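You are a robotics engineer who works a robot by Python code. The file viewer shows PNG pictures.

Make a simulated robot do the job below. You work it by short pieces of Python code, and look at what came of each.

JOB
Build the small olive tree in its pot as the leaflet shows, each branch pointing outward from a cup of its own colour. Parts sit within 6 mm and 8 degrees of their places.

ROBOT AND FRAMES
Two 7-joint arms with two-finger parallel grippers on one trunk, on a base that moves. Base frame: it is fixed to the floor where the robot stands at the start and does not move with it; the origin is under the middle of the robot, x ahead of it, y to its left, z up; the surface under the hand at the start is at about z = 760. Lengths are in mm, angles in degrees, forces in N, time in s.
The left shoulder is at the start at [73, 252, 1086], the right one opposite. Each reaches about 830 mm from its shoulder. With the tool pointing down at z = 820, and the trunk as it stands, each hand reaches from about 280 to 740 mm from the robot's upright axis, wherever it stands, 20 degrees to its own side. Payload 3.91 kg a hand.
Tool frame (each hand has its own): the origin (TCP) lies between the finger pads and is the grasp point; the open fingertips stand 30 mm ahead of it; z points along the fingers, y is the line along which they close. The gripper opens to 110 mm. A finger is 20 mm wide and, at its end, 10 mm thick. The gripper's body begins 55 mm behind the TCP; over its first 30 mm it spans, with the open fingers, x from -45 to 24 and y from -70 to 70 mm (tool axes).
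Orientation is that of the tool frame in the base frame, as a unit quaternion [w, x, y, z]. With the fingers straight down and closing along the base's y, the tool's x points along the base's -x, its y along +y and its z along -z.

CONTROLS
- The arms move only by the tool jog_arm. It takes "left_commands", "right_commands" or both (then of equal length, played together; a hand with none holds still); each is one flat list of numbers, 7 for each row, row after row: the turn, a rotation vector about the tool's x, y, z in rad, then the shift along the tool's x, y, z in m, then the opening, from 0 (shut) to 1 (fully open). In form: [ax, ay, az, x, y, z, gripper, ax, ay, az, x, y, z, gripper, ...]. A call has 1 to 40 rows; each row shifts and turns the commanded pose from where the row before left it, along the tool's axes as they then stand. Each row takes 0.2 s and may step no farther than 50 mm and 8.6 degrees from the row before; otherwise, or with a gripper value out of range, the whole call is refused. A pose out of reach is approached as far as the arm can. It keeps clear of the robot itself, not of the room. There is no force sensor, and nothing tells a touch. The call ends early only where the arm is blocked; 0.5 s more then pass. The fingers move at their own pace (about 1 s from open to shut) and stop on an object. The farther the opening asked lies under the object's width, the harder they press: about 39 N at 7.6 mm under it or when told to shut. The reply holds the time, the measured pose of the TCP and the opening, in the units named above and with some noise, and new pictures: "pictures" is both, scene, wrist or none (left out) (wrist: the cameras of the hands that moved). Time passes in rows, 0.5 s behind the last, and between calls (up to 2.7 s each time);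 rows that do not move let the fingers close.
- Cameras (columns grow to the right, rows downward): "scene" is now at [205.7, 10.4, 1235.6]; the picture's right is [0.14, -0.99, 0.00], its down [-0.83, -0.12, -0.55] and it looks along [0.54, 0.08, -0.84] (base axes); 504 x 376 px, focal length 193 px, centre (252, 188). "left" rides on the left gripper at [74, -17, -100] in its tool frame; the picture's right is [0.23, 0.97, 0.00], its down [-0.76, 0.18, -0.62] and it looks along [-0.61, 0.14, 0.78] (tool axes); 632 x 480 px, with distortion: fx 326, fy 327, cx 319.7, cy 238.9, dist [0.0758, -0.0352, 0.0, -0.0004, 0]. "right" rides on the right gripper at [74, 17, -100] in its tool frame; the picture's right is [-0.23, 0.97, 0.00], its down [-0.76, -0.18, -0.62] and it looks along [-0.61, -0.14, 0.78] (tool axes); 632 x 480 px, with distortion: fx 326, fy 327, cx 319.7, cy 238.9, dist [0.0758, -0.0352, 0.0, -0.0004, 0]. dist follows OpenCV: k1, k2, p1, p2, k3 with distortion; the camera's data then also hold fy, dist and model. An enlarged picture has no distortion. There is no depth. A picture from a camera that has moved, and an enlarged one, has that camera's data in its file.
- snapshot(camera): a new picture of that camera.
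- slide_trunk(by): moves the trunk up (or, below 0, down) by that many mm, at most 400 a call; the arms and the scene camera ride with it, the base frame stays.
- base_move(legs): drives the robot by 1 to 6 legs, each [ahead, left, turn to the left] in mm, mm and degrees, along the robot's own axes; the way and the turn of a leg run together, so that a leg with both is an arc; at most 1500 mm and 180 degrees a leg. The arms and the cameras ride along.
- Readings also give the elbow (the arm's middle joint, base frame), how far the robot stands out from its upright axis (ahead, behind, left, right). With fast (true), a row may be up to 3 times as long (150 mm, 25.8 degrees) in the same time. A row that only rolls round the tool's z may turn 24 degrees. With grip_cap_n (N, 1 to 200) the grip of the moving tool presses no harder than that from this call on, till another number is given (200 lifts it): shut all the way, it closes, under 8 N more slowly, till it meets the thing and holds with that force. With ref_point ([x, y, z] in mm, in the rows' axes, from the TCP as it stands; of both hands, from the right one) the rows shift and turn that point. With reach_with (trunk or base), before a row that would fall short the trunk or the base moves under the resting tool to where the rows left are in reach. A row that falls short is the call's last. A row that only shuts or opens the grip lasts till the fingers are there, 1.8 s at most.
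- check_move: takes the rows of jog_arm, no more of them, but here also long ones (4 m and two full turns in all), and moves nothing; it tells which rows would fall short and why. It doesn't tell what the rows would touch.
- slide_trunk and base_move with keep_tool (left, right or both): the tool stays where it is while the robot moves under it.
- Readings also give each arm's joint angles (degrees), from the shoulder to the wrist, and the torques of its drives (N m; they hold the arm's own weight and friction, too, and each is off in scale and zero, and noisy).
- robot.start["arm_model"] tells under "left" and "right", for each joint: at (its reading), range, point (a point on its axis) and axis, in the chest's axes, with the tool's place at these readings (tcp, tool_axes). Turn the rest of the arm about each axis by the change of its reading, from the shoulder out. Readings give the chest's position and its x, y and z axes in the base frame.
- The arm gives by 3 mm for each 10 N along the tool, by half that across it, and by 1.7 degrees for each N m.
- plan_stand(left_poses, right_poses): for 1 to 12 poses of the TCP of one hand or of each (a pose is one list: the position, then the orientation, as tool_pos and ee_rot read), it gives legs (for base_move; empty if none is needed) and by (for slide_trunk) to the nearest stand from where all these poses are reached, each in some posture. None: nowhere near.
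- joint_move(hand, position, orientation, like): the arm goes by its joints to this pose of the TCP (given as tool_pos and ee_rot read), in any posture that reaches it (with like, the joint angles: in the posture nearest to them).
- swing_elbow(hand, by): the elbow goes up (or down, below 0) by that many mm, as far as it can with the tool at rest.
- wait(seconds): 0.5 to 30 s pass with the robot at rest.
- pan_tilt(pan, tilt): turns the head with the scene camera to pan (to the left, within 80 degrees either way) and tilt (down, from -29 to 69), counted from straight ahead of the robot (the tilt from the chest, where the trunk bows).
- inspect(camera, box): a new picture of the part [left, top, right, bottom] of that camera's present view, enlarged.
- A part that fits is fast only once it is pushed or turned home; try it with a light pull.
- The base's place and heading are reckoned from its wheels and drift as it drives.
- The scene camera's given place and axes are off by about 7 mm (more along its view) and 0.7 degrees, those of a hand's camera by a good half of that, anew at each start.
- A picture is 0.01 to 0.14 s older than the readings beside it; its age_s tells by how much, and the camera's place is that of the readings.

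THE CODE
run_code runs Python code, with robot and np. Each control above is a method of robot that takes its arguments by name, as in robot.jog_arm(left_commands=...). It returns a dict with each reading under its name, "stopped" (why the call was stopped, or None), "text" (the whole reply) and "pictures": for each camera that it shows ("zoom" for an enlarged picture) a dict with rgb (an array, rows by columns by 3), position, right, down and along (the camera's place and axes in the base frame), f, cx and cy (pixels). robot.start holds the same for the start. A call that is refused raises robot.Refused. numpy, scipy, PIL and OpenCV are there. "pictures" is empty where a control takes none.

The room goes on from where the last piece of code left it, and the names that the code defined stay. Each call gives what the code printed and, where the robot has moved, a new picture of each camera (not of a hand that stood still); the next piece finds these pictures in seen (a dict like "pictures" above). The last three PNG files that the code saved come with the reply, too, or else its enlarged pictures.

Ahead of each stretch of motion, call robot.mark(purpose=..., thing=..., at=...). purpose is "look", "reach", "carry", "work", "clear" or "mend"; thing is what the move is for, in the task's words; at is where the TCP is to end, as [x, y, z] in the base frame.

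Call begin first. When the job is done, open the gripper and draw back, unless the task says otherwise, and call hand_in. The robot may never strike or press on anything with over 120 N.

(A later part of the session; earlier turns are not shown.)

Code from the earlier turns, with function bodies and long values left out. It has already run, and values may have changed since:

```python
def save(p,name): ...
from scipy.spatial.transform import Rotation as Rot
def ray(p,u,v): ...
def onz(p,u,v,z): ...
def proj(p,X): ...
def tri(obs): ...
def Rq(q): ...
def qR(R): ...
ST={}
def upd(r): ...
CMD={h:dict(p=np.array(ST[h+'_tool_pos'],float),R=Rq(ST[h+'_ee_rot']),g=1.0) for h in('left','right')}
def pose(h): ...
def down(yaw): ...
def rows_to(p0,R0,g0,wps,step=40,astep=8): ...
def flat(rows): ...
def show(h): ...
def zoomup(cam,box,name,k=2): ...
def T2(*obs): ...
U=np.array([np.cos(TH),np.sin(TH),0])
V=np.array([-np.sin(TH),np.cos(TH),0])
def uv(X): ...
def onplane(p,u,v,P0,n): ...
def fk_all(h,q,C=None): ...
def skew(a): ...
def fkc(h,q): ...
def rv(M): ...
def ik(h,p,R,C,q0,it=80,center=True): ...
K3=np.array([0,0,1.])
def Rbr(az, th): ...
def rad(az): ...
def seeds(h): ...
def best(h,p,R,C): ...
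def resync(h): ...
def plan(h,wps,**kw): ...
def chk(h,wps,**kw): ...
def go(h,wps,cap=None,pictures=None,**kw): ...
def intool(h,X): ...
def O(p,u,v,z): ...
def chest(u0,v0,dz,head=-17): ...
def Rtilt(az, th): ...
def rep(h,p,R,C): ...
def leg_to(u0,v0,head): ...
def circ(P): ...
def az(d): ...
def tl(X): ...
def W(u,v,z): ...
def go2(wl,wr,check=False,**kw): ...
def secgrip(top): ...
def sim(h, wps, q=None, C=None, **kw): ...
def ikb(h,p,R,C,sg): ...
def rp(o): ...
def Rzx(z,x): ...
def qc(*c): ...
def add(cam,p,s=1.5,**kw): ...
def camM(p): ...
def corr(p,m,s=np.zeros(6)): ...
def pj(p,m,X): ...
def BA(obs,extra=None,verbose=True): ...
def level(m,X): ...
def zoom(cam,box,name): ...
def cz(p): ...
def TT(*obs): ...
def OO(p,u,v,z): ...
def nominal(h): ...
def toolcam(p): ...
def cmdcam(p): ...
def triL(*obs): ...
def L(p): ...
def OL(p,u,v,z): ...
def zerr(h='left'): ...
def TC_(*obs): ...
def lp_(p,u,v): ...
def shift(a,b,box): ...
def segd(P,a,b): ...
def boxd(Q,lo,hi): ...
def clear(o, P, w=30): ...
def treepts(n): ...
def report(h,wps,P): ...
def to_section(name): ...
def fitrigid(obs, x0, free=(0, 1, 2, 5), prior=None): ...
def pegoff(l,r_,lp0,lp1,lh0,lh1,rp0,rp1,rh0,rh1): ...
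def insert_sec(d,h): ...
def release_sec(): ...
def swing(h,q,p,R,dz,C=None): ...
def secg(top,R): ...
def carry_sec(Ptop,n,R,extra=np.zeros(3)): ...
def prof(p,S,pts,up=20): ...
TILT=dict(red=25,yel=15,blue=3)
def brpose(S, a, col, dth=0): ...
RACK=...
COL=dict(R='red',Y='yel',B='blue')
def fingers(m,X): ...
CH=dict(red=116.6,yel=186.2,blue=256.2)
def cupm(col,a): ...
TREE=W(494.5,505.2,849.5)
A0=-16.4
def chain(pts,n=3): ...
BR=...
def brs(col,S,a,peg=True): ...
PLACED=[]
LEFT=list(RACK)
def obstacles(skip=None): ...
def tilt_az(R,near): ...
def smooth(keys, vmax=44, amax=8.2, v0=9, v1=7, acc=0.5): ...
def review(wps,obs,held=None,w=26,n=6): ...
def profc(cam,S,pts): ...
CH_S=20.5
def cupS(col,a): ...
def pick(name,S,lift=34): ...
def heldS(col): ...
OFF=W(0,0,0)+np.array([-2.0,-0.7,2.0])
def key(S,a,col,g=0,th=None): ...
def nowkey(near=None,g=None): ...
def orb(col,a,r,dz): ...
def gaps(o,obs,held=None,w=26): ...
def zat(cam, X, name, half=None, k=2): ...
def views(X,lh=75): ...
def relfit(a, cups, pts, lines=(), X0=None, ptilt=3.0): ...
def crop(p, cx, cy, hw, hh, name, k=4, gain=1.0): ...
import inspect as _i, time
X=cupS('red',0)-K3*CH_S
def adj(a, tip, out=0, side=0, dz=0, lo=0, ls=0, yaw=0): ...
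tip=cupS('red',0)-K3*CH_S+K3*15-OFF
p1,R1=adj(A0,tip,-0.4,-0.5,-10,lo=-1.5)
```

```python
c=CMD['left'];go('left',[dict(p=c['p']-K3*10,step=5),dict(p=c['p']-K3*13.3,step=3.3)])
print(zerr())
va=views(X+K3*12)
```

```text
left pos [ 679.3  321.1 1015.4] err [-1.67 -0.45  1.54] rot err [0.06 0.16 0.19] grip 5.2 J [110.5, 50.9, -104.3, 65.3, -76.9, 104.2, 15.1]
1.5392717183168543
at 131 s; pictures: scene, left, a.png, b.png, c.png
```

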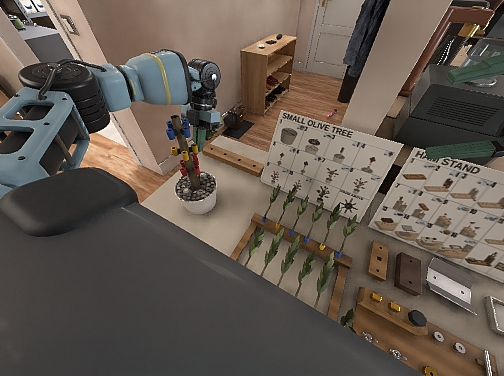

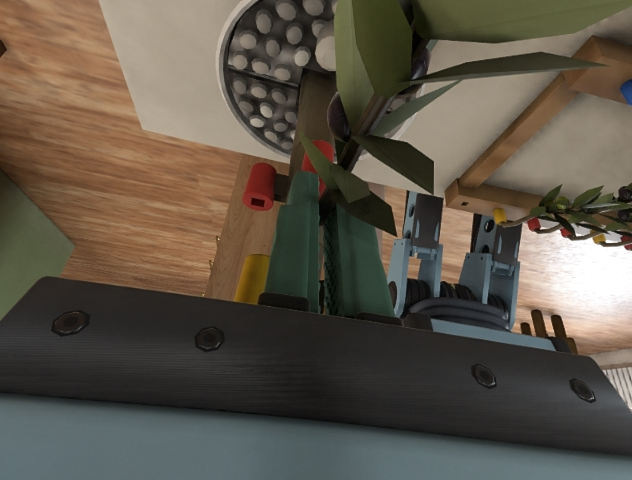

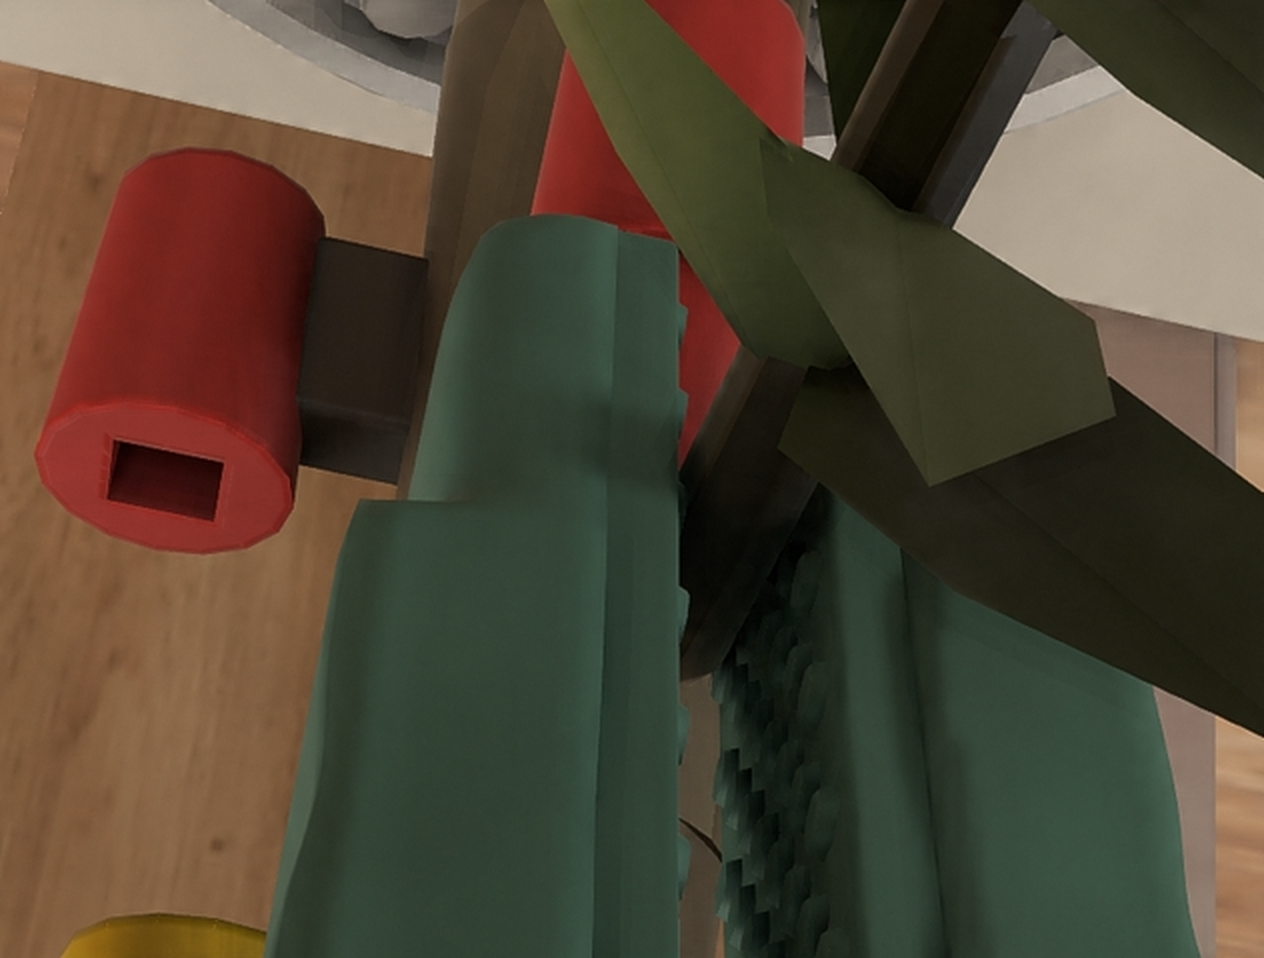

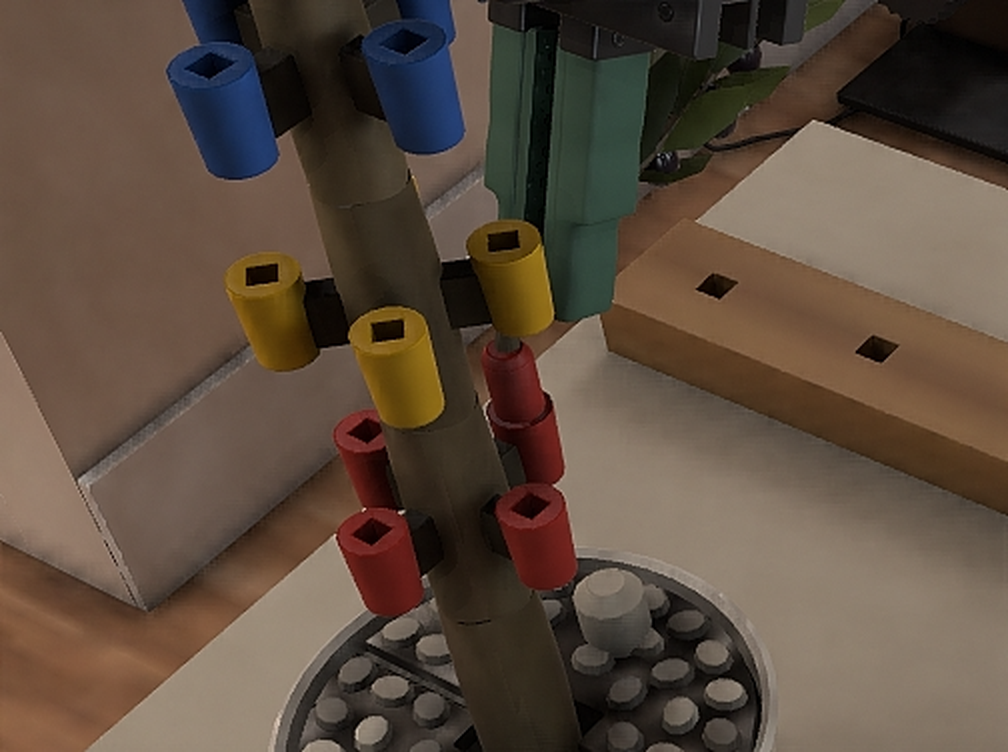

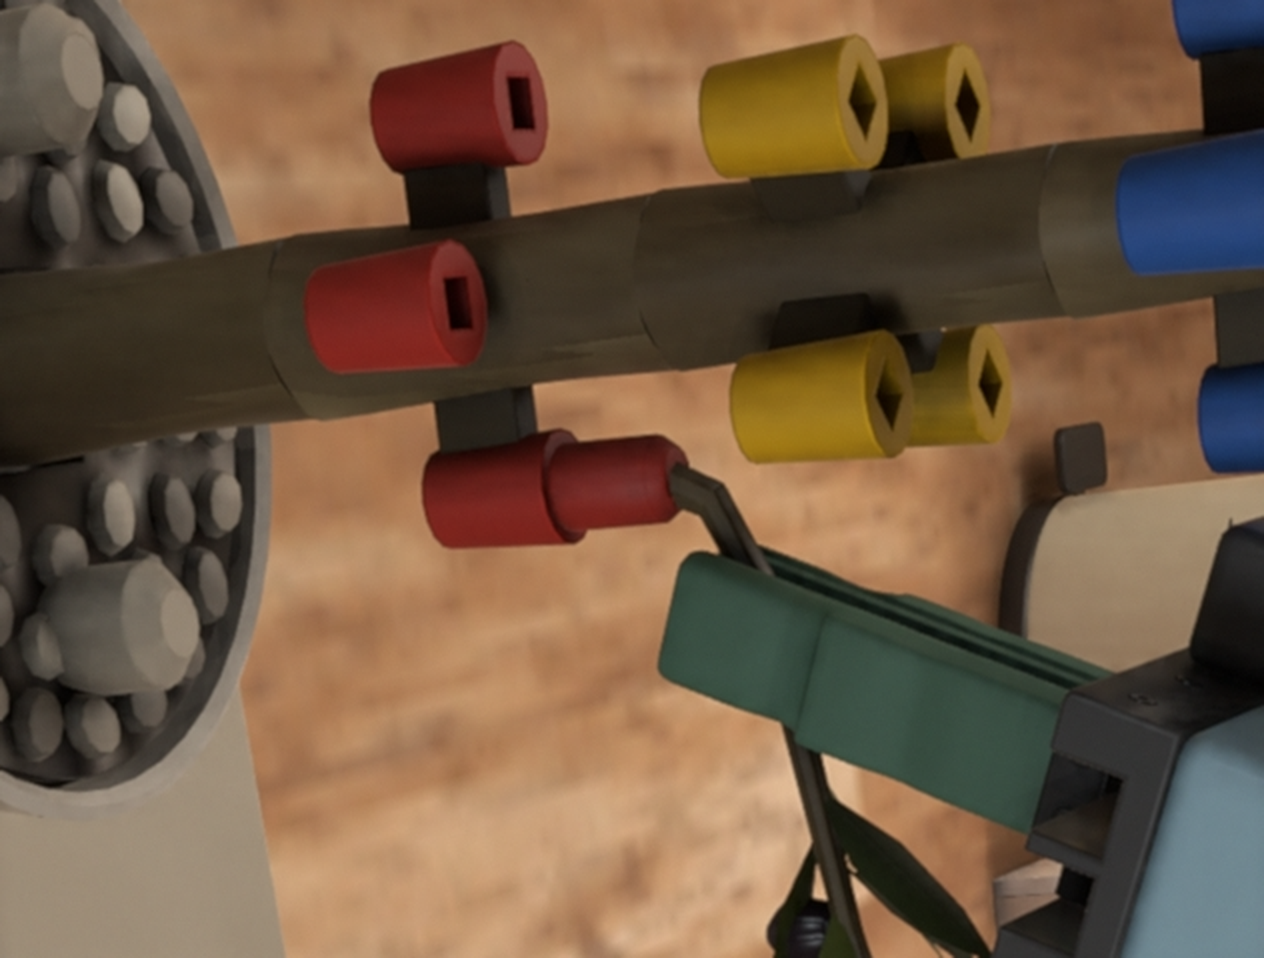

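```python
SEAT={('red',0):dict(CMD['left'])}
pn,Rn=brpose(cupS('red',0)-OFF,A0,'red');print('nominal',pn,'actual cmd',CMD['left']['p'],CMD['left']['p']-pn)
print({k:v for k,v in RACK.items()})
def rackS(n): return W(RACK[n][0]+1.3,RACK[n][1]+1.0,807)
def rkey(n,dz,g=.26,dth=2,du=0,dv=0,S=None):
    col=COL[n[0]];p,R=brpose(rackS(n) if S is None else S,A0,col,dth);return (p+K3*dz+U*du+V*dv,A0,TILT[col]+dth,g)
c=CMD['left'];k0=nowkey(g=.24);zt=c['R'].apply([0,0,1])
keys=[k0,(c['p']-zt*32,k0[1],k0[2],.24),(c['p']-zt*50+K3*10-V*60,A0,25,.26),(W(500,290,1020),A0,26,.26),(W(385,170,925),A0,27,.26),rkey('R2',45)]
wp=smooth(keys)
obs=obstacles()
obs['placed']=brs('red',cupS('red',0),A0,False)
o,g=review(wp,obs,None,28,10)
chk('left',wp)
```

```text
nominal [ 683.21  321.41 1014.79] actual cmd [ 680.97  321.55 1013.86] [-2.24  0.14 -0.93]
{'R1': (324.7, 263), 'Y1': (325.3, 210), 'R2': (326.6, 156), 'R3': (327.9, 103.4), 'Y2': (329, 50.8), 'R4': (329.7, -1), 'B1': (527.5, 240), 'Y3': (528, 187.4), 'B2': (528.8, 134.8), 'B3': (529.5, 82.5), 'Y4': (530, 30), 'B4': (530.5, -22)}
16 rows; end [  96.   28. -108.  108.  -79.   76.   77.] margin 4.3 at 3 [ 115.   43. -102.   62.  -73.  111.   21.] ikerr 0.0 [('fing-placed', (-4, 0)), ('body-trunk', (16, 0)), ('cam-placed', (19, 0)), ('elbow-trunk', (21, 15)), ('fing-trunk', (21, 0)), ('fore-trunk', (24, 0)), ('fing-rack', (26, 15)), ('upper-trunk', (34, 15)), ('body-placed', (34, 0)), ('cam-rack', (45, 15))]
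16 rows: every row is in reach
at 131 s; pictures: scene
```

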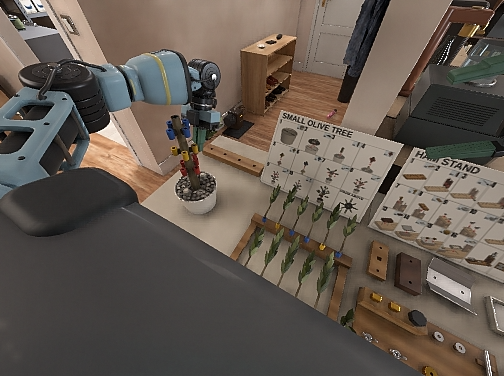

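```python
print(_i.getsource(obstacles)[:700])
print(BR['red'].shape, np.round(BR['red']))
print(np.round(BR['yel']));print(np.round(BR['blue']))
print([ (round(j['range'][0]),round(j['range'][1])) for j in robot.start['arm_model']['left']['joints']] if 'joints' in robot.start['arm_model']['left'] else robot.start['arm_model']['left'])
print(uv(ST['left_elbow']),uv(ST['right_elbow']),ST['chest position'])
```

```text
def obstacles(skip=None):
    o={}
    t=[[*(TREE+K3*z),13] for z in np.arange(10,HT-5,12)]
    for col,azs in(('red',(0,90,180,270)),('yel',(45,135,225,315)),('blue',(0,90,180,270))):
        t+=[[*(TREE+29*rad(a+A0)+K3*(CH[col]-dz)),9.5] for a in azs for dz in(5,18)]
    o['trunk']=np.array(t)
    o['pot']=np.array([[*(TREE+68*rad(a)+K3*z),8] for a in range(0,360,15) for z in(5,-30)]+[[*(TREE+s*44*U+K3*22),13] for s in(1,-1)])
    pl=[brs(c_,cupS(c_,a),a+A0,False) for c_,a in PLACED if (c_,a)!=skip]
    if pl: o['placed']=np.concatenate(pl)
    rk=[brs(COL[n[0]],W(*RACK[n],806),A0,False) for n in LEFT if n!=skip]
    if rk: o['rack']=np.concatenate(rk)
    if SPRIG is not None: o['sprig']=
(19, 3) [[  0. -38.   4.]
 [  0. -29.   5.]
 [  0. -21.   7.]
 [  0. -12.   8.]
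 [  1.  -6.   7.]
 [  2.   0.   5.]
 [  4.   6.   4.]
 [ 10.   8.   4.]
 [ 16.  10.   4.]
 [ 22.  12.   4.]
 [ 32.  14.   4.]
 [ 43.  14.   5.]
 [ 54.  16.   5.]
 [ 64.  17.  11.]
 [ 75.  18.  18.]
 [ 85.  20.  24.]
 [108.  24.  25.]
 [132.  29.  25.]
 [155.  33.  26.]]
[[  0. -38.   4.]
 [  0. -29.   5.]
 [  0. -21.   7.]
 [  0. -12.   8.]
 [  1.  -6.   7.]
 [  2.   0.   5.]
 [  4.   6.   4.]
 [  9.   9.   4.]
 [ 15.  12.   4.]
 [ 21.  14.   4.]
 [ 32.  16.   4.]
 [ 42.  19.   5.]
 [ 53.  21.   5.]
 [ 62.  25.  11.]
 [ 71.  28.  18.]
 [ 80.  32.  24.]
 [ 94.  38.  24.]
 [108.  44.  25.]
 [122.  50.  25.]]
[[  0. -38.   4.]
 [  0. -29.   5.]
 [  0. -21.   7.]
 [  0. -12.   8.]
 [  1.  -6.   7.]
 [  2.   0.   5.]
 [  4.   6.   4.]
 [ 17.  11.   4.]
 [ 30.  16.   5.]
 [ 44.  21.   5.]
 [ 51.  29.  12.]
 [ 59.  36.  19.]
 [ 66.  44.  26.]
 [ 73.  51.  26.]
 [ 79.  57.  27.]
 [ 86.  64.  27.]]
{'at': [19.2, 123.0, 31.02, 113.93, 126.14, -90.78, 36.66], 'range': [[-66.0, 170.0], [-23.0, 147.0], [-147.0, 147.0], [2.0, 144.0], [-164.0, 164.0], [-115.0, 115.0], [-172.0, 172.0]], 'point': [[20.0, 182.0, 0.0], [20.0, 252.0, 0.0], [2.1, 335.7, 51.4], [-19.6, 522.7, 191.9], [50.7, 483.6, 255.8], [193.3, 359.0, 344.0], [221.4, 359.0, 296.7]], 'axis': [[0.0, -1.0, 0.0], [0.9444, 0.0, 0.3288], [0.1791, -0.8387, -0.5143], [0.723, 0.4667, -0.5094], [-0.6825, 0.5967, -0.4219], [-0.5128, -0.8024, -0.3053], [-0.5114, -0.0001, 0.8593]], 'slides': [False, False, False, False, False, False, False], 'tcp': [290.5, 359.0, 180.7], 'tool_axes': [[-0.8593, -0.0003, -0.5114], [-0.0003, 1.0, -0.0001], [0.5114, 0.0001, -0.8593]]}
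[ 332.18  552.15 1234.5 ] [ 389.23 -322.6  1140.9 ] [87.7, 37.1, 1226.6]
at 131 s; pictures: none, as the robot has not moved
```

```python
TARGET=dict(R1=0,R2=90,R3=180,R4=270,Y1=45,Y2=135,Y3=225,Y4=315,B1=0,B2=90,B3=180,B4=270)
def sa(a): return a if a<150 else a-360       # signed turn from the rack's direction
def skey(col,u,v,z,a,g=0,th=None):
    p,R=brpose(W(u,v,z),A0+a,col);return (p,A0+a,TILT[col] if th is None else th,g)
def okey(col,a,r,dz,g=0,aa=None,th=None):
    return key(orb(col,a,r,dz),A0+(sa(a) if aa is None else aa),col,g,th)
def mids(col,a,u0,v0):
    # keys between the rack (u0,v0) and the hover, for a held branch
    zc=TREE[2]+CH[col]+CH_S+32
    if a==0: return [skey(col,(u0+560)/2,(v0+460)/2-20,zc-45,0),skey(col,560,455,zc+2,0),okey(col,a,42,33)]
    if a==45: return [skey(col,(u0+570)/2,(v0+460)/2-20,zc-40,15),skey(col,572,470,zc+8,38),okey(col,a,48,34)]
    if a==90: return [skey(col,(u0+410)/2-10,(v0+440)/2-20,zc-20,40),skey(col,408,480,zc+25,82),skey(col,440,570,zc+16,90),okey(col,a,50,34)]
    if a==135: return [skey(col,(u0+400)/2-10,(v0+440)/2-20,zc-20,62),skey(col,405,470,zc+20,122),okey(col,a,62,36)]
    if a==180: return [skey(col,(u0+410)/2,(v0+400)/2-30,zc-30,-85),skey(col,415,430,zc+12,-165),okey(col,a,52,34)]
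    if a==225: return [skey(col,(u0+420)/2,(v0+400)/2-20,zc-35,-70),okey(col,a,70,36)]
    if a==270: return [skey(col,(u0+490)/2,(v0+400)/2-10,zc-40,-48),okey(col,a,75,35)]
    if a==315: return [skey(col,(u0+560)/2,(v0+420)/2,zc-45,-22),okey(col,a,70,35)]
def carrykeys(n,k0=None):
    col=COL[n[0]];a=TARGET[n];k0=k0 or rkey(n,34,0)
    return [k0,rkey(n,85,0,dth=1,dv=12)]+mids(col,a,*RACK[n])+[okey(col,a,29,32)]
def backkeys(col,a,n,k0=None):
    k0=k0 or okey(col,a,29,0,.24);zt=Rbr(k0[1],k0[2]).apply([0,0,1])
    m=mids(col,a,*RACK[n])[::-1]
    if a in(0,45,90,135,180): m=m[1:]
    else: m=m[1:]
    m=[(k[0],k[1],(k[2]+TILT[COL[n[0]]])/2 if i==len(m)-1 else k[2],.26) for i,k in enumerate(m)]
    return [k0,(k0[0]-zt*36+rad(k0[1])*3,k0[1],k0[2],.24)]+m+[rkey(n,95,dv=14),rkey(n,45)]
def simk(keys,q,**kw):
    c0=dict(CMD['left']);CMD['left'].update(p=keys[0][0],R=Rbr(keys[0][1],keys[0][2]),g=keys[0][3])
    try: return sim('left',smooth(keys,**kw),q=q)
    finally: CMD['left'].update(c0)
def rep(t,o,g,n=6):
    j=int(np.argmin([x_[2] for x_ in o]));print(t,len(o),'end',np.round(o[-1][0]).astype(int),'elb',np.round(uv(o[-1][3][3])).astype(int),'mg',round(o[j][2],1),'ik',round(max(x_[1] for x_ in o),1),' '.join(f'{k}:{v[0]}@{v[1]}' for k,v in list(g.items())[:n]))
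def whole(order,q,last,placed,left,show=True):
    global PLACED,LEFT
    P0,L0=PLACED,LEFT;PLACED,LEFT=list(placed),list(left)
    try:
        for n in order:
            col=COL[n[0]];a=TARGET[n]
            o=simk(backkeys(*last,n),q);o2=simk([rkey(n,45),rkey(n,0)],o[-1][0]);o=o[3:]+o2;rep('to '+n,o,gaps(o,obstacles(n),None,28));q=o[-1][0]
            LEFT.remove(n);o0=simk([rkey(n,0,0),rkey(n,34,0)],q);o=simk(carrykeys(n),o0[-1][0]);o2=simk([okey(col,a,29,32),okey(col,a,29,0)],o[-1][0]);ob=obstacles()
            g=gaps(o[:-3],ob,heldS(col),6);g2=gaps(o[-3:]+o2,ob,None,28);rep('  carry',o,g,5);rep('  seat ',o2,g2,5);q=o2[-1][0]
            PLACED.append((col,a));last=(col,a)
    finally: PLACED,LEFT=P0,L0
    return q
t0=time.time()
qend=whole(['R2','R3','R4','Y1','Y2','Y3','Y4','B1','B2','B3','B4'],ST['left_joint angles'],('red',0),[('red',0)],LEFT)
print(time.time()-t0)
```

```text
to R2 17 end [  91   27 -110  104  -83   73   75] elb [ 392  435 1130] mg 5.7 ik 0.0 body-rack:7@16 fing-rack:9@16 cam-rack:11@16 elbow-trunk:18@15 fing-placed:22@0 upper-trunk:31@15
  carry 20 end [ 115   80 -101   82  -63   87   92] elb [ 187  634 1229] mg 19.8 ik 0.0 held-trunk:-5@10 body-trunk:-3@12 cam-trunk:-2@9 held-rack:6@0 elbow-trunk:20@0
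  seat  3 end [ 112   79 -102   81  -63   82   90] elb [ 189  634 1223] mg 29.7 ik 0.0 fing-trunk:13@2 body-trunk:14@5 fing-placed:38@5 body-placed:79@5 wrist-trunk:80@5
to R3 22 end [  92   18 -110   98  -80   72   78] elb [ 408  385 1129] mg 19.5 ik 0.0 body-trunk:-3@3 cam-trunk:1@6 body-rack:7@21 fing-rack:10@21 fing-trunk:13@3 fing-placed:20@0
  carry 28 end [ 127   99 -109  131 -106   72 -145] elb [  79  646 1203] mg 0.0 ik 65.4 held-rack:10@0 held-trunk:28@24 fing-rack:36@0 elbow-trunk:40@0 fing-trunk:48@24
  seat  3 end [ 124   99 -113  130 -110   67 -143] elb [  79  646 1202] mg 13.2 ik 0.0 fing-trunk:10@3 body-trunk:11@5 fing-placed:35@5 body-placed:77@5 wrist-trunk:78@5
to R4 30 end [  90    1 -109   82  -76   72   79] elb [ 412  285 1121] mg 0.0 ik 68.4 fing-sprig:3@25 body-rack:7@29 fing-rack:8@29 cam-rack:9@29 body-sprig:11@28 fing-placed:14@0
  carry 19 end [ 121   60 -109  112 -101  102  -38] elb [ 286  584 1261] mg 10.6 ik 0.0 held-rack:4@0 fing-sprig:12@0 body-sprig:17@0 held-sprig:24@1 fing-rack:32@0
  seat  3 end [ 118   59 -110  112 -103   98  -37] elb [ 290  583 1250] mg 14.5 ik 0.0 body-trunk:11@5 fing-trunk:11@3 fing-placed:35@5 fore-trunk:42@5 body-placed:77@5
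to Y1 19 end [  93   38 -112  116  -97   71   80] elb [ 367  491 1144] mg 11.8 ik 0.0 fing-placed:-24@1 fore-placed:7@18 body-placed:11@6 elbow-trunk:21@18 cam-placed:21@10 fore-trunk:25@18
  carry 18 end [ 122   64 -100   72  -72  105   56] elb [ 265  597 1264] mg 8.7 ik 0.0 held-placed:-10@6 fing-placed:10@7 cam-placed:13@3 held-trunk:14@14 fore-placed:26@0
  seat  3 end [ 119   65 -101   73  -73  101   56] elb [ 264  599 1254] mg 11.0 ik 0.0 fing-trunk:13@2 body-trunk:43@5 fing-placed:53@5 fore-trunk:91@5 body-placed:101@5
to Y2 22 end [  94   10 -112   99  -89   68   90] elb [ 417  338 1138] mg 8.9 ik 0.0 body-sprig:10@20 fing-placed:20@6 fing-trunk:25@0 fore-placed:39@21 elbow-placed:39@21 fing-sprig:46@17
  carry 24 end [130  90 -99 107 -79  90 154] elb [ 127  645 1228] mg 8.6 ik 0.0 body-sprig:19@0 held-trunk:25@19 fing-trunk:38@19 held-placed:44@19 fing-sprig:58@0
  seat  3 end [ 127   91 -102  108  -81   85  154] elb [ 121  646 1223] mg 17.9 ik 0.0 fing-trunk:11@2 fing-placed:35@5 body-trunk:40@5 body-placed:59@5 wrist-trunk:114@5
to Y3 25 end [  94   18 -106   65  -80   78   47] elb [ 411  386 1142] mg 18.1 ik 0.0 fore-placed:-11@24 body-rack:-7@24 fing-rack:0@24 fing-placed:7@12 body-placed:24@15 cam-rack:26@24
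  carry 24 end [125  78 -95 124 -95  99 -90] elb [ 193  631 1250] mg 12.2 ik 0.0 held-placed:-3@14 held-rack:0@0 fore-placed:17@0 fing-rack:19@0 held-trunk:32@20
  seat  3 end [122  79 -97 125 -98  95 -89] elb [ 190  632 1243] mg 17.2 ik 0.0 fing-trunk:9@2 fing-placed:34@5 body-trunk:39@5 body-placed:59@5 fore-placed:99@5
to Y4 24 end [  91   -9 -106   37  -76   81   46] elb [ 404  228 1126] mg 12.4 ik 0.0 body-rack:-7@23 fing-placed:-5@0 fing-rack:0@23 cam-rack:26@23 wrist-right:30@9 body-placed:35@0
  carry 17 end [ 124   56 -102   89  -83  108  -13] elb [ 299  571 1280] mg 7.1 ik 0.0 held-rack:0@0 fing-rack:20@0 held-placed:30@10 body-rack:34@0 held-trunk:35@13
  seat  3 end [ 121   57 -103   90  -85  104  -12] elb [ 299  573 1269] mg 8.3 ik 0.0 fing-trunk:12@3 fing-placed:36@5 body-trunk:41@5 body-placed:60@5 fore-trunk:71@5
to B1 14 end [  96   31 -109   83  -92   69   55] elb [ 391  455 1160] mg 10.9 ik 0.0 fore-placed:-26@12 elbow-placed:-26@13 fing-placed:-18@0 upper-placed:-13@13 body-placed:4@2 elbow-trunk:20@13
  carry 15 end [131  60 -99  80 -79 108  22] elb [ 274  584 1298] mg 7.3 ik 0.0 fore-placed:1@0 elbow-placed:2@0 held-placed:7@9 body-placed:12@2 upper-placed:13@0
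  seat  3 end [ 128   62 -100   82  -80  104   22] elb [ 270  590 1286] mg 8.6 ik 0.0 fing-trunk:24@5 fing-placed:43@5 body-trunk:86@5 body-placed:89@5 elbow-placed:112@5
to B2 18 end [  96   16 -109   75  -90   69   61] elb [ 417  372 1154] mg 9.2 ik 0.0 elbow-placed:-42@17 upper-placed:-31@17 fing-placed:3@0 fing-rack:7@17 body-rack:10@17 fore-placed:12@17
  carry 22 end [ 139   73 -104   88  -78  107  107] elb [ 207  621 1283] mg 0.0 ik 8.4 elbow-placed:-22@0 upper-placed:-11@0 held-rack:10@0 held-placed:19@13 fore-placed:25@0
  seat  3 end [ 136   75 -105   90  -79  103  107] elb [ 202  625 1272] mg 9.4 ik 0.0 fing-trunk:24@5 body-placed:31@5 fing-placed:39@5 body-trunk:85@5 wrist-placed:124@5
to B3 24 end [  96    7 -110   68  -86   69   62] elb [ 422  322 1154] mg 0.0 ik 6.8 elbow-placed:-8@23 fing-placed:0@0 upper-placed:3@23 body-rack:23@23 fore-placed:43@23 body-placed:46@0
  carry 29 end [ 121   79  -78  109  -80  112 -147] elb [ 183  634 1250] mg 1.8 ik 0.0 elbow-placed:1@0 held-placed:11@23 upper-placed:12@0 held-trunk:32@25 fing-placed:43@22
  seat  3 end [ 118   81  -80  112  -82  107 -147] elb [ 174  637 1242] mg 4.9 ik 0.0 fing-trunk:22@5 body-placed:30@5 fing-placed:36@5 body-trunk:84@5 fore-placed:105@5
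to B4 30 end [  94  -13 -112   45  -80   71   58] elb [ 403  210 1143] mg 1.8 ik 0.0 wrist-right:-17@17 fore-right:-2@17 fing-placed:-1@0 body-right:4@20 cam-right:8@12 elbow-placed:23@7
  carry 20 end [130  65 -93 101 -79 108 -52] elb [ 250  601 1287] mg 6.6 ik 0.0 wrist-right:-15@3 fore-right:0@3 body-right:9@4 elbow-placed:30@12 held-trunk:34@16
  seat  3 end [127  67 -94 104 -81 105 -51] elb [ 246  606 1276] mg 7.8 ik 0.0 fing-trunk:23@5 body-placed:30@5 fing-placed:37@5 fore-placed:45@5 elbow-placed:76@0
10.143699407577515
at 131 s; pictures: none, as the robot has not moved
```

```python
def state(n):
    order=['R1','R2','R3','R4','Y1','Y2','Y3','Y4','B1','B2','B3','B4'];i=order.index(n) if n in order else 12
    return [(COL[m[0]],TARGET[m]) for m in order[:i]],order[i:]
def obs_at(n,skip=None):
    global PLACED,LEFT
    P0,L0=PLACED,LEFT;PLACED,LEFT=state(n)
    try: return obstacles(skip)
    finally: PLACED,LEFT=P0,L0
C0=(np.array(ST['chest position']),np.array(ST['chest axes']).T)
def scan(n,q0,dzs=(-120,-60,0,40,80,120,160,200),C=C0):
    k=rkey(n,0);p,R=k[0],Rbr(k[1],k[2]);ob=obs_at(n,n);ob={k_:v for k_,v in ob.items() if k_ in('trunk','placed','right')}
    for dz in dzs:
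        q,pts=swing('left',q0,p,R,dz,C) if dz else ik('left',p,R,C,np.array(q0,float),it=30,center=False)[::3]
        q,e,m,pts=ik('left',p,R,C,q,it=10,center=False);o=[(q,e,m,pts,p,R)];rep(f'{n} {dz}',o,gaps(o,ob,None,28),3)
print('shoulder',uv(ik('left',CMD['left']['p'],CMD['left']['R'],C0,np.array(ST['left_joint angles']),it=5,center=False)[3][1]))
scan('Y1',[93,38,-112,116,-97,71,80]);scan('Y3',[94,18,-106,65,-80,78,47]);scan('B1',[96,31,-109,83,-92,69,55]);scan('B2',[96,16,-109,75,-90,69,61])
```

```text
shoulder [  94.72  312.93 1221.06]
Y1 -120 1 end [  59   39  -72  116 -112   98   74] elb [ 292  496 1023] mg 16.9 ik 0.0 elbow-placed:-84@0 upper-placed:-71@0 fore-placed:-15@0
Y1 -60 1 end [  76   40  -92  116 -104   84   78] elb [ 332  503 1083] mg 27.7 ik 0.0 elbow-placed:-37@0 upper-placed:-24@0 fore-placed:-13@0
Y1 0 1 end [  92   38 -112  116  -97   71   80] elb [ 367  491 1144] mg 27.7 ik 0.0 fore-placed:7@0 elbow-trunk:21@0 fore-trunk:25@0
Y1 40 1 end [ 102   33 -124  116  -92   61   81] elb [ 386  472 1184] mg 23.0 ik 0.0 fore-placed:8@0 elbow-trunk:32@0 fore-trunk:39@0
Y1 80 1 end [ 111   27 -135  116  -86   51   81] elb [ 403  443 1225] mg 11.8 ik 0.0 fore-placed:14@0 wrist-placed:57@0 elbow-trunk:59@0
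Y1 120 1 end [ 118   19 -146  116  -78   39   79] elb [ 414  401 1265] mg 1.3 ik 0.0 fore-placed:24@0 wrist-placed:57@0 cam-placed:78@0
Y1 160 1 end [ 119   18 -146  116  -77   38   78] elb [ 415  398 1267] mg 0.6 ik 0.0 fore-placed:25@0 wrist-placed:57@0 cam-placed:78@0
Y1 200 1 end [ 119   18 -146  116  -77   38   78] elb [ 415  398 1267] mg 0.6 ik 0.0 fore-placed:25@0 wrist-placed:57@0 cam-placed:78@0
Y3 -120 1 end [  66   13  -51   65 -126  107   40] elb [ 358  360 1021] mg 7.7 ik 0.0 fore-placed:-26@0 elbow-placed:36@0 upper-placed:49@0
Y3 -60 1 end [  80   19  -80   65 -101   92   47] elb [ 389  390 1082] mg 22.6 ik 0.0 fore-placed:-26@0 elbow-placed:28@0 upper-placed:41@0
Y3 0 1 end [  94   18 -106   65  -80   78   47] elb [ 411  386 1142] mg 36.7 ik 0.0 fore-placed:-11@0 elbow-trunk:42@0 fore-trunk:49@0
Y3 40 1 end [ 103   14 -124   65  -63   69   43] elb [ 422  367 1184] mg 22.6 ik 0.0 fore-placed:13@0 elbow-trunk:68@0 fore-trunk:81@0
Y3 80 1 end [ 111    6 -145   65  -41   59   35] elb [ 429  328 1224] mg 2.4 ik 0.0 fore-placed:37@0 body-placed:89@0 wrist-placed:97@0
Y3 120 1 end [ 111    5 -146   65  -39   58   34] elb [ 429  324 1226] mg 0.7 ik 0.0 fore-placed:39@0 body-placed:89@0 wrist-placed:97@0
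Y3 160 1 end [ 111    5 -146   65  -39   58   34] elb [ 429  324 1226] mg 0.7 ik 0.0 fore-placed:39@0 body-placed:89@0 wrist-placed:97@0
Y3 200 1 end [ 111    5 -146   65  -39   58   34] elb [ 429  324 1226] mg 0.7 ik 0.0 fore-placed:39@0 body-placed:89@0 wrist-placed:97@0
B1 -120 1 end [  67   28  -62   83 -121   95   47] elb [ 341  445 1038] mg 19.7 ik 0.0 elbow-placed:-41@0 upper-placed:-28@0 fore-placed:-26@0
B1 -60 1 end [  81   32  -85   83 -106   82   52] elb [ 367  462 1098] mg 32.6 ik 0.0 elbow-placed:-41@0 upper-placed:-28@0 fore-placed:-26@0
B1 0 1 end [  96   31 -108   83  -92   69   55] elb [ 391  455 1160] mg 38.6 ik 0.0 fore-placed:-26@0 elbow-placed:-26@0 upper-placed:-13@0
B1 40 1 end [ 106   27 -124   83  -81   59   54] elb [ 405  436 1202] mg 22.8 ik 0.0 fore-placed:-19@0 elbow-placed:1@0 upper-placed:12@0
B1 80 1 end [ 114   20 -139   83  -67   48   50] elb [ 415  405 1241] mg 7.5 ik 0.0 fore-placed:-3@0 wrist-placed:30@0 elbow-placed:34@0
B1 120 1 end [ 117   16 -147   83  -59   43   47] elb [ 419  384 1258] mg 0.4 ik 0.0 fore-placed:4@0 wrist-placed:30@0 body-placed:39@0
B1 160 1 end [ 117   16 -147   83  -59   43   47] elb [ 419  384 1258] mg 0.4 ik 0.0 fore-placed:4@0 wrist-placed:30@0 body-placed:39@0
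B1 200 1 end [ 117   16 -147   83  -59   43   47] elb [ 419  384 1258] mg 0.4 ik 0.0 fore-placed:4@0 wrist-placed:30@0 body-placed:39@0
B2 -120 1 end [  69   14  -64   75 -124   96   53] elb [ 366  365 1033] mg 18.9 ik 0.0 elbow-placed:-19@0 fore-placed:-17@0 upper-placed:-8@0
B2 -60 1 end [  83   17  -87   75 -106   83   59] elb [ 396  381 1094] mg 32.3 ik 0.0 elbow-placed:-81@0 upper-placed:-70@0 fore-placed:-17@0
B2 0 1 end [  96   16 -109   75  -90   69   61] elb [ 417  372 1154] mg 38.3 ik 0.0 elbow-placed:-42@0 upper-placed:-31@0 fore-placed:12@0
B2 40 1 end [ 105   12 -124   75  -77   59   60] elb [ 426  352 1195] mg 23.4 ik 0.0 elbow-placed:3@0 upper-placed:14@0 fore-placed:36@0
B2 80 1 end [ 112    5 -139   75  -60   49   55] elb [ 429  318 1234] mg 8.3 ik 0.0 elbow-placed:52@0 upper-placed:59@0 fore-placed:61@0
B2 120 1 end [ 115    1 -146   75  -50   45   51] elb [ 427  297 1250] mg 0.8 ik 0.0 fore-placed:71@0 elbow-placed:76@0 upper-placed:81@0
B2 160 1 end [ 115    1 -146   75  -50   45   51] elb [ 427  297 1250] mg 0.8 ik 0.0 fore-placed:71@0 elbow-placed:76@0 upper-placed:81@0
B2 200 1 end [ 115    1 -146   75  -50   45   51] elb [ 427  297 1250] mg 0.8 ik 0.0 fore-placed:71@0 elbow-placed:76@0 upper-placed:81@0
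at 131 s; pictures: none, as the robot has not moved
```

```python
TARGET=dict(R1=0,R2=90,R3=180,R4=270,Y1=45,Y3=135,Y2=225,Y4=315,B1=0,B2=90,B3=180,B4=270)
ORDER=['R1','R2','R3','R4','Y1','Y3','Y2','Y4','B1','B2','B3','B4']
def state(n):
    i=ORDER.index(n) if n in ORDER else 12
    return [(COL[m[0]],TARGET[m]) for m in ORDER[:i]],ORDER[i:]
def bestswing(p,R,q0,ob,C,q3s=(-110,-120,-130,-138,-143)):
    q=ik('left',p,R,C,np.array(q0,float),it=40,center=False)[0];out=[]
    for q3 in q3s:
        for k in range(60):
            t,Rt,P_,ax=fkc('left',q);J=np.r_[np.cross(ax,t-P_).T,300*ax.T];n=np.linalg.svd(J)[2][-1]
            d=(q3-q[2])/n[2]
            if abs(q3-q[2])<.3: break
            q,e,m,pts=ik('left',p,R,C,q+n*np.clip(d,-4,4),it=4,center=False)
        q,e,m,pts=ik('left',p,R,C,q,it=6,center=False);g=gaps([(q,e,m,pts,p,R)],ob,None,28);k,v=list(g.items())[0];out.append(f'{q3}:{k[:3]}{v[0]}'+(f'(e{e:.0f})' if e>1 else ''))
    return ' '.join(out),q
for du,dv,dz in((0,0,0),(0,0,38),(0,-80,38),(50,-80,38),(-50,0,38),(60,0,38),(0,-150,38)):
    C=(C0[0]+U*du+V*dv+K3*dz,C0[1]);print(du,dv,dz)
    for n,q0,dth in(('Y1',[93,38,-112,116,-97,71,80],2),('Y3',[94,18,-106,65,-80,78,47],2),('B1',[96,31,-109,83,-92,69,55],2),('B1',[96,31,-109,83,-92,69,55],10),('B2',[96,16,-109,75,-90,69,61],2)):
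        p,R=brpose(rackS(n),A0,COL[n[0]]);tip=p+R.apply([0,0,30]);R=Rbr(A0,TILT[COL[n[0]]]+dth);p=tip-R.apply([0,0,30])
        ob={k_:v for k_,v in obs_at(n,n).items() if k_ in('trunk','placed')};print('   ',n,dth,bestswing(p,R,q0,ob,C)[0])
```

```text
0 0 0
    Y1 2 -110:for7 -120:for8 -130:for11 -138:for17 -143:for21
    Y3 2 -110:for-6 -120:for8 -130:for21 -138:for30 -143:for36
    B1 2 -110:for-26 -120:for-23 -130:for-12 -138:for-4 -143:for1
    B1 10 -110:elb-38 -120:elb-19 -130:for-3 -138:for4 -143:for8
    B2 2 -110:elb-38 -120:elb-8 -130:elb24 -138:elb50 -143:for67
0 0 38
    Y1 2 -110:for10 -120:for10 -130:for13 -138:for17 -143:for22
    Y3 2 -110:for0 -120:for13 -130:for25 -138:for33 -143:for38
    B1 2 -110:for-26 -120:for-19 -130:for-9 -138:for-1 -143:for3
    B1 10 -110:elb-30 -120:elb-10 -130:for0 -138:for6 -143:for10
    B2 2 -110:elb-26 -120:elb3 -130:elb34 -138:elb58 -143:for69
0 -80 38
    Y1 2 -110:for25 -120:for24 -130:for24 -138:for26 -143:for28
    Y3 2 -110:for5 -120:for17 -130:for29 -138:for37 -143:for42
    B1 2 -110:for-26 -120:for-19 -130:for-9 -138:for-2 -143:for3
    B1 10 -110:elb-28 -120:for-9 -130:for-1 -138:for6 -143:for10
    B2 2 -110:elb-15 -120:elb13 -130:elb44 -138:for66 -143:for72
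50 -80 38
    Y1 2 -110:for15 -120:for14 -130:for13 -138:for14 -143:for15
    Y3 2 -110:for4 -120:for18 -130:for31 -138:for41 -143:for47
    B1 2 -110:for-26 -120:for-18 -130:for-8 -138:for0 -143:for5
    B1 10 -110:elb-19 -120:for-5 -130:for4 -138:for11 -143:for16
    B2 2 -110:elb-16 -120:elb17 -130:elb52 -138:for66 -143:for73
-50 0 38
    Y1 2 -110:for22 -120:for23 -130:for26 -138:for30 -143:for34
    Y3 2 -110:for7 -120:for14 -130:for21 -138:for26 -143:for29
    B1 2 -110:for-26 -120:for-22 -130:for-13 -138:for-6 -143:for-2
    B1 10 -110:elb-33 -120:elb-19 -130:for-7 -138:for-3 -143:for0
    B2 2 -110:elb-4 -120:elb13 -130:elb33 -138:elb50 -143:elb61
60 0 38
    Y1 2 -110:elb-16 -120:elb-10 -130:for-3 -138:for3 -143:for7
    Y3 2 -110:for7 -120:for21 -130:for34 -138:for43 -143:for49
    B1 2 -110:for-24 -120:for-14 -130:for-4 -138:for5 -143:for10
    B1 10 -110:for-9 -120:for-6 -130:for-2 -138:for6 -143:for12
    B2 2 -110:upp-7 -120:upp22 -130:upp52 -138:for67 -143:for75
0 -150 38
    Y1 2 -110:for41 -120:for40 -130:for39 -138:for39 -143:for39
    Y3 2 -110:for12 -120:for22 -130:for33 -138:for41 -143:for45
    B1 2 -110:for-24 -120:for-16 -130:for-8 -138:for-1 -143:for3
    B1 10 -110:for-15 -120:for-7 -130:for0 -138:for7 -143:for11
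    B2 2 -110:elb4 -120:elb28 -130:elb55 -138:for69 -143:for75
at 131 s; pictures: none, as the robot has not moved
```

```python
c=CMD['left'];k0=nowkey(g=.24);zt=c['R'].apply([0,0,1])
kw=(c['p']-zt*38+rad(A0)*3,k0[1],k0[2],.24)
o=simk([k0,kw],ST['left_joint angles']);qw=o[-1][0];print(np.round(qw),uv(o[-1][3][3]))
k2=[kw,(kw[0]+K3*6-V*70-U*5,A0,25,.26),(W(490,285,1015),A0,26,.26),(W(385,172,930),A0,27,.26),rkey('R2',45)]
obs=obs_at('R2')
for dz in(40,60,80,100):
    q,pts=swing('left',qw,kw[0],Rbr(kw[1],kw[2]),dz)
    o=simk(k2,q);o+=simk([rkey('R2',45),rkey('R2',0)],o[-1][0]);print(dz,np.round(q));rep('  ',o,gaps(o,obs_at('R2','R2'),None,28),7)
```

```text
[ 113.   47. -104.   58.  -77.  108.   12.] [ 344.38  533.87 1243.97]
40 [ 125.   43. -130.   58.  -60.   99.    8.]
   19 end [ 108   17 -132  104  -66   54   69] elb [ 420  388 1209] mg 14.9 ik 0.0 body-rack:7@18 fing-rack:9@18 fing-placed:10@0 cam-rack:11@18 fing-trunk:28@2 body-trunk:39@3 cam-placed:44@0
60 [ 129.   39. -142.   58.  -52.   95.    5.]
   19 end [ 114   11 -141  104  -55   46   63] elb [ 426  354 1243] mg 5.6 ik 0.0 body-rack:7@18 fing-rack:9@18 fing-placed:10@0 cam-rack:11@18 fing-trunk:28@2 body-trunk:39@3 cam-placed:44@0
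80 [ 131.   38. -147.   58.  -48.   93.    3.]
   19 end [ 116    8 -145  104  -49   42   59] elb [ 426  337 1256] mg 0.4 ik 0.0 body-rack:7@18 fing-rack:9@18 fing-placed:10@0 cam-rack:11@18 fing-trunk:28@2 body-trunk:39@3 cam-placed:44@0
100 [ 131.   38. -147.   58.  -48.   93.    3.]
   19 end [ 116    8 -145  104  -49   42   59] elb [ 426  337 1256] mg 0.4 ik 0.0 body-rack:7@18 fing-rack:9@18 fing-placed:10@0 cam-rack:11@18 fing-trunk:28@2 body-trunk:39@3 cam-placed:44@0
at 131 s; pictures: none, as the robot has not moved
```

```python
robot.mark(purpose='clear',thing='red branch',at=list(map(float,kw[0])))
go('left',[dict(g=.24),dict(p=k0[0]-zt*10,step=10),dict(p=kw[0],step=15)])
PLACED.append(('red',0))
r=upd(robot.swing_elbow(hand='left',by=42));print(r['stopped']);show('left');print(uv(ST['left_elbow']),ST['chest position'])
va=views(X+K3*25)
```

```text
left pos [ 698.1  317.  1048.5] err [-0.28  0.58 -0.21] rot err [0.1  0.26 0.3 ] grip 26.0 J [113.0, 47.2, -103.3, 58.3, -76.9, 108.6, 12.2]
None
left pos [ 698.   316.6 1048.5] err [-0.38  0.18 -0.21] rot err [0.06 0.16 0.19] grip 26.0 J [124.7, 43.4, -128.3, 58.7, -61.3, 99.6, 8.8]
[ 344.87  523.3  1283.7 ] [88.3, 38.4, 1226.3]
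at 134 s; pictures: scene, left, a.png, b.png, c.png
```

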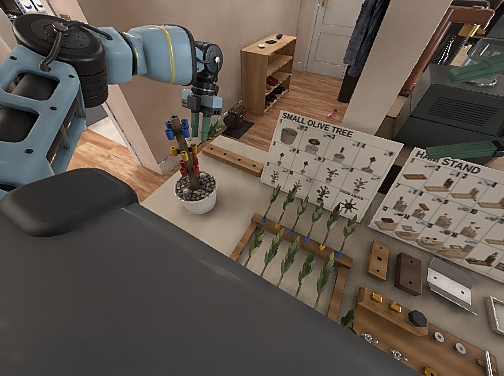

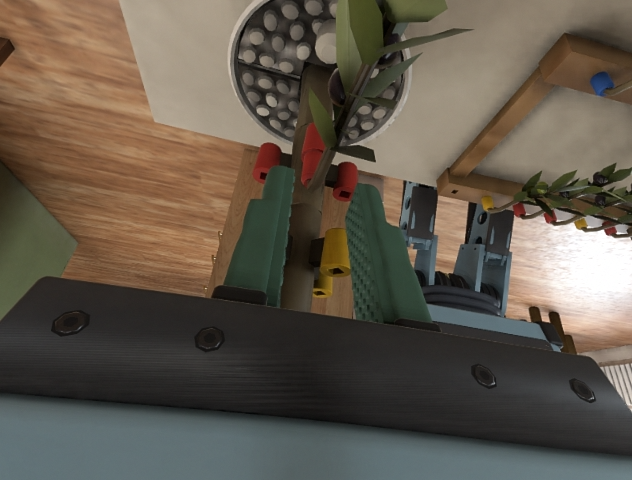

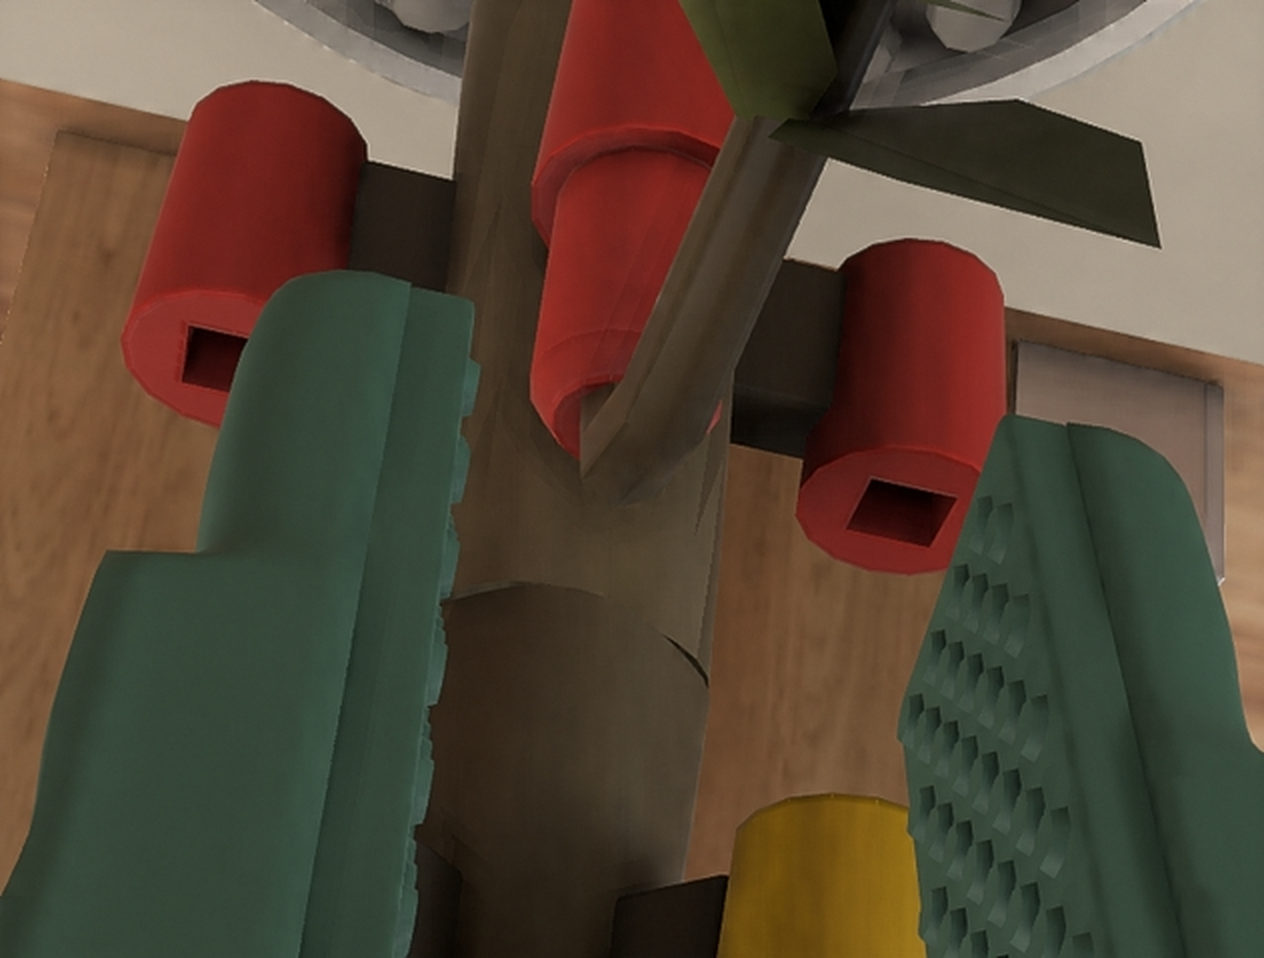

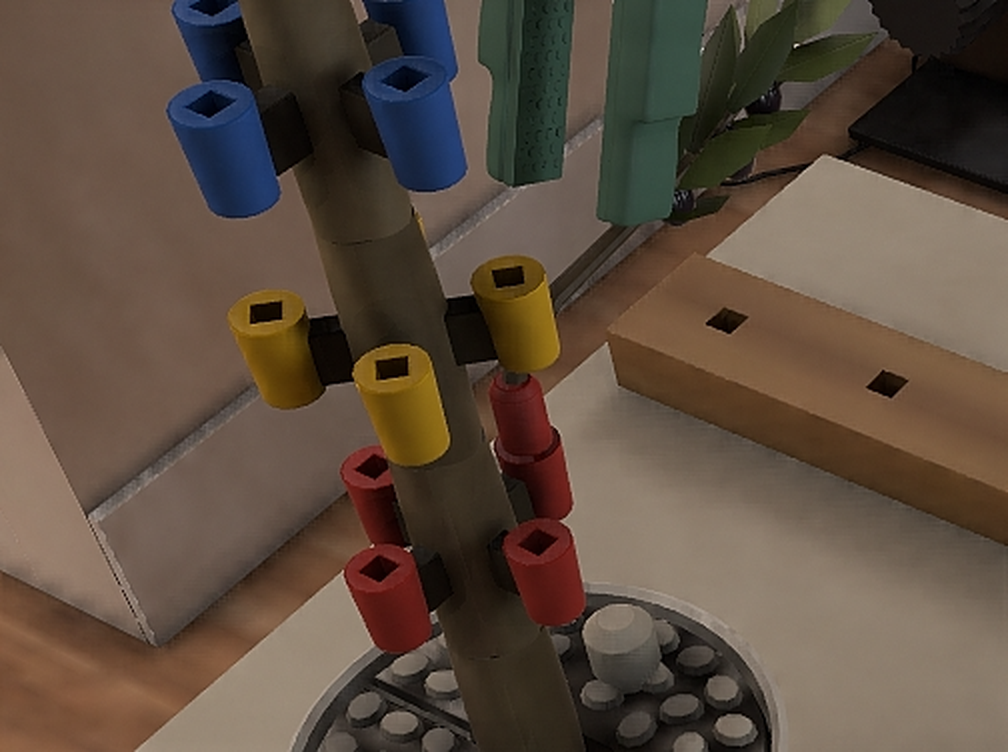

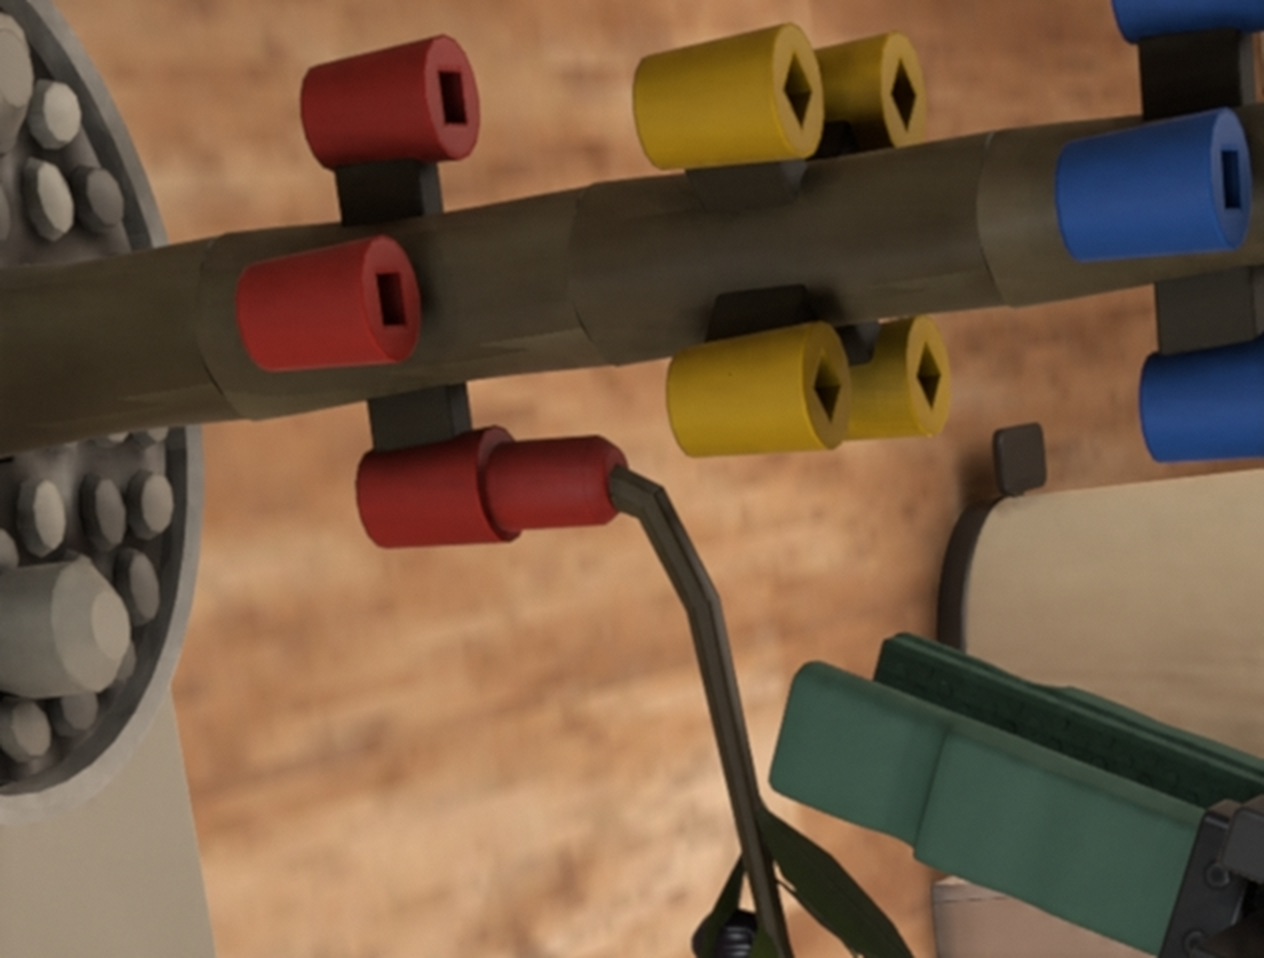

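```python
k0=nowkey()
k2=[k0,(k0[0]+K3*14-V*22,A0,25,.26),(k0[0]+K3*12-V*85-U*10,A0,25,.26),(W(490,285,1015),A0,26,.26),(W(385,172,930),A0,27,.26),rkey('R2',45)]
wp=smooth(k2,v0=14);o,g=review(wp,obstacles(),None,28)
if min(v[0] for v in g.values())>5:
    robot.mark(purpose='reach',thing='red branch',at=list(map(float,rkey('R2',0)[0])))
    go('left',wp);print(uv(ST['left_elbow']),ST['chest position'])
    za=zoomup('left',[230,60,430,212],'a.png');za['cmd']={h:dict(CMD[h]) for h in CMD} if 'cmd' not in za else za['cmd']
```

```text
15 rows; end [ 112.   20. -129.  108.  -64.   58.   71.] margin 13.6 at 0 [ 125.   42. -128.   58.  -60.  101.   10.] ikerr 0.0 [('fing-placed', (17, 0)), ('fing-rack', (26, 14)), ('fing-trunk', (28, 1)), ('body-trunk', (39, 2)), ('cam-rack', (45, 14)), ('body-rack', (48, 14))]
left pos [391.7  42.6 882.3] err [-1.55 -1.73  1.32] rot err [ 0.12 -0.04  0.18] grip 28.0 J [112.2, 19.9, -128.5, 108.7, -64.4, 58.1, 71.9]
[ 417.72  403.36 1236.6 ] [88.0, 38.5, 1226.6]
at 137 s; pictures: scene, left, a.png
```

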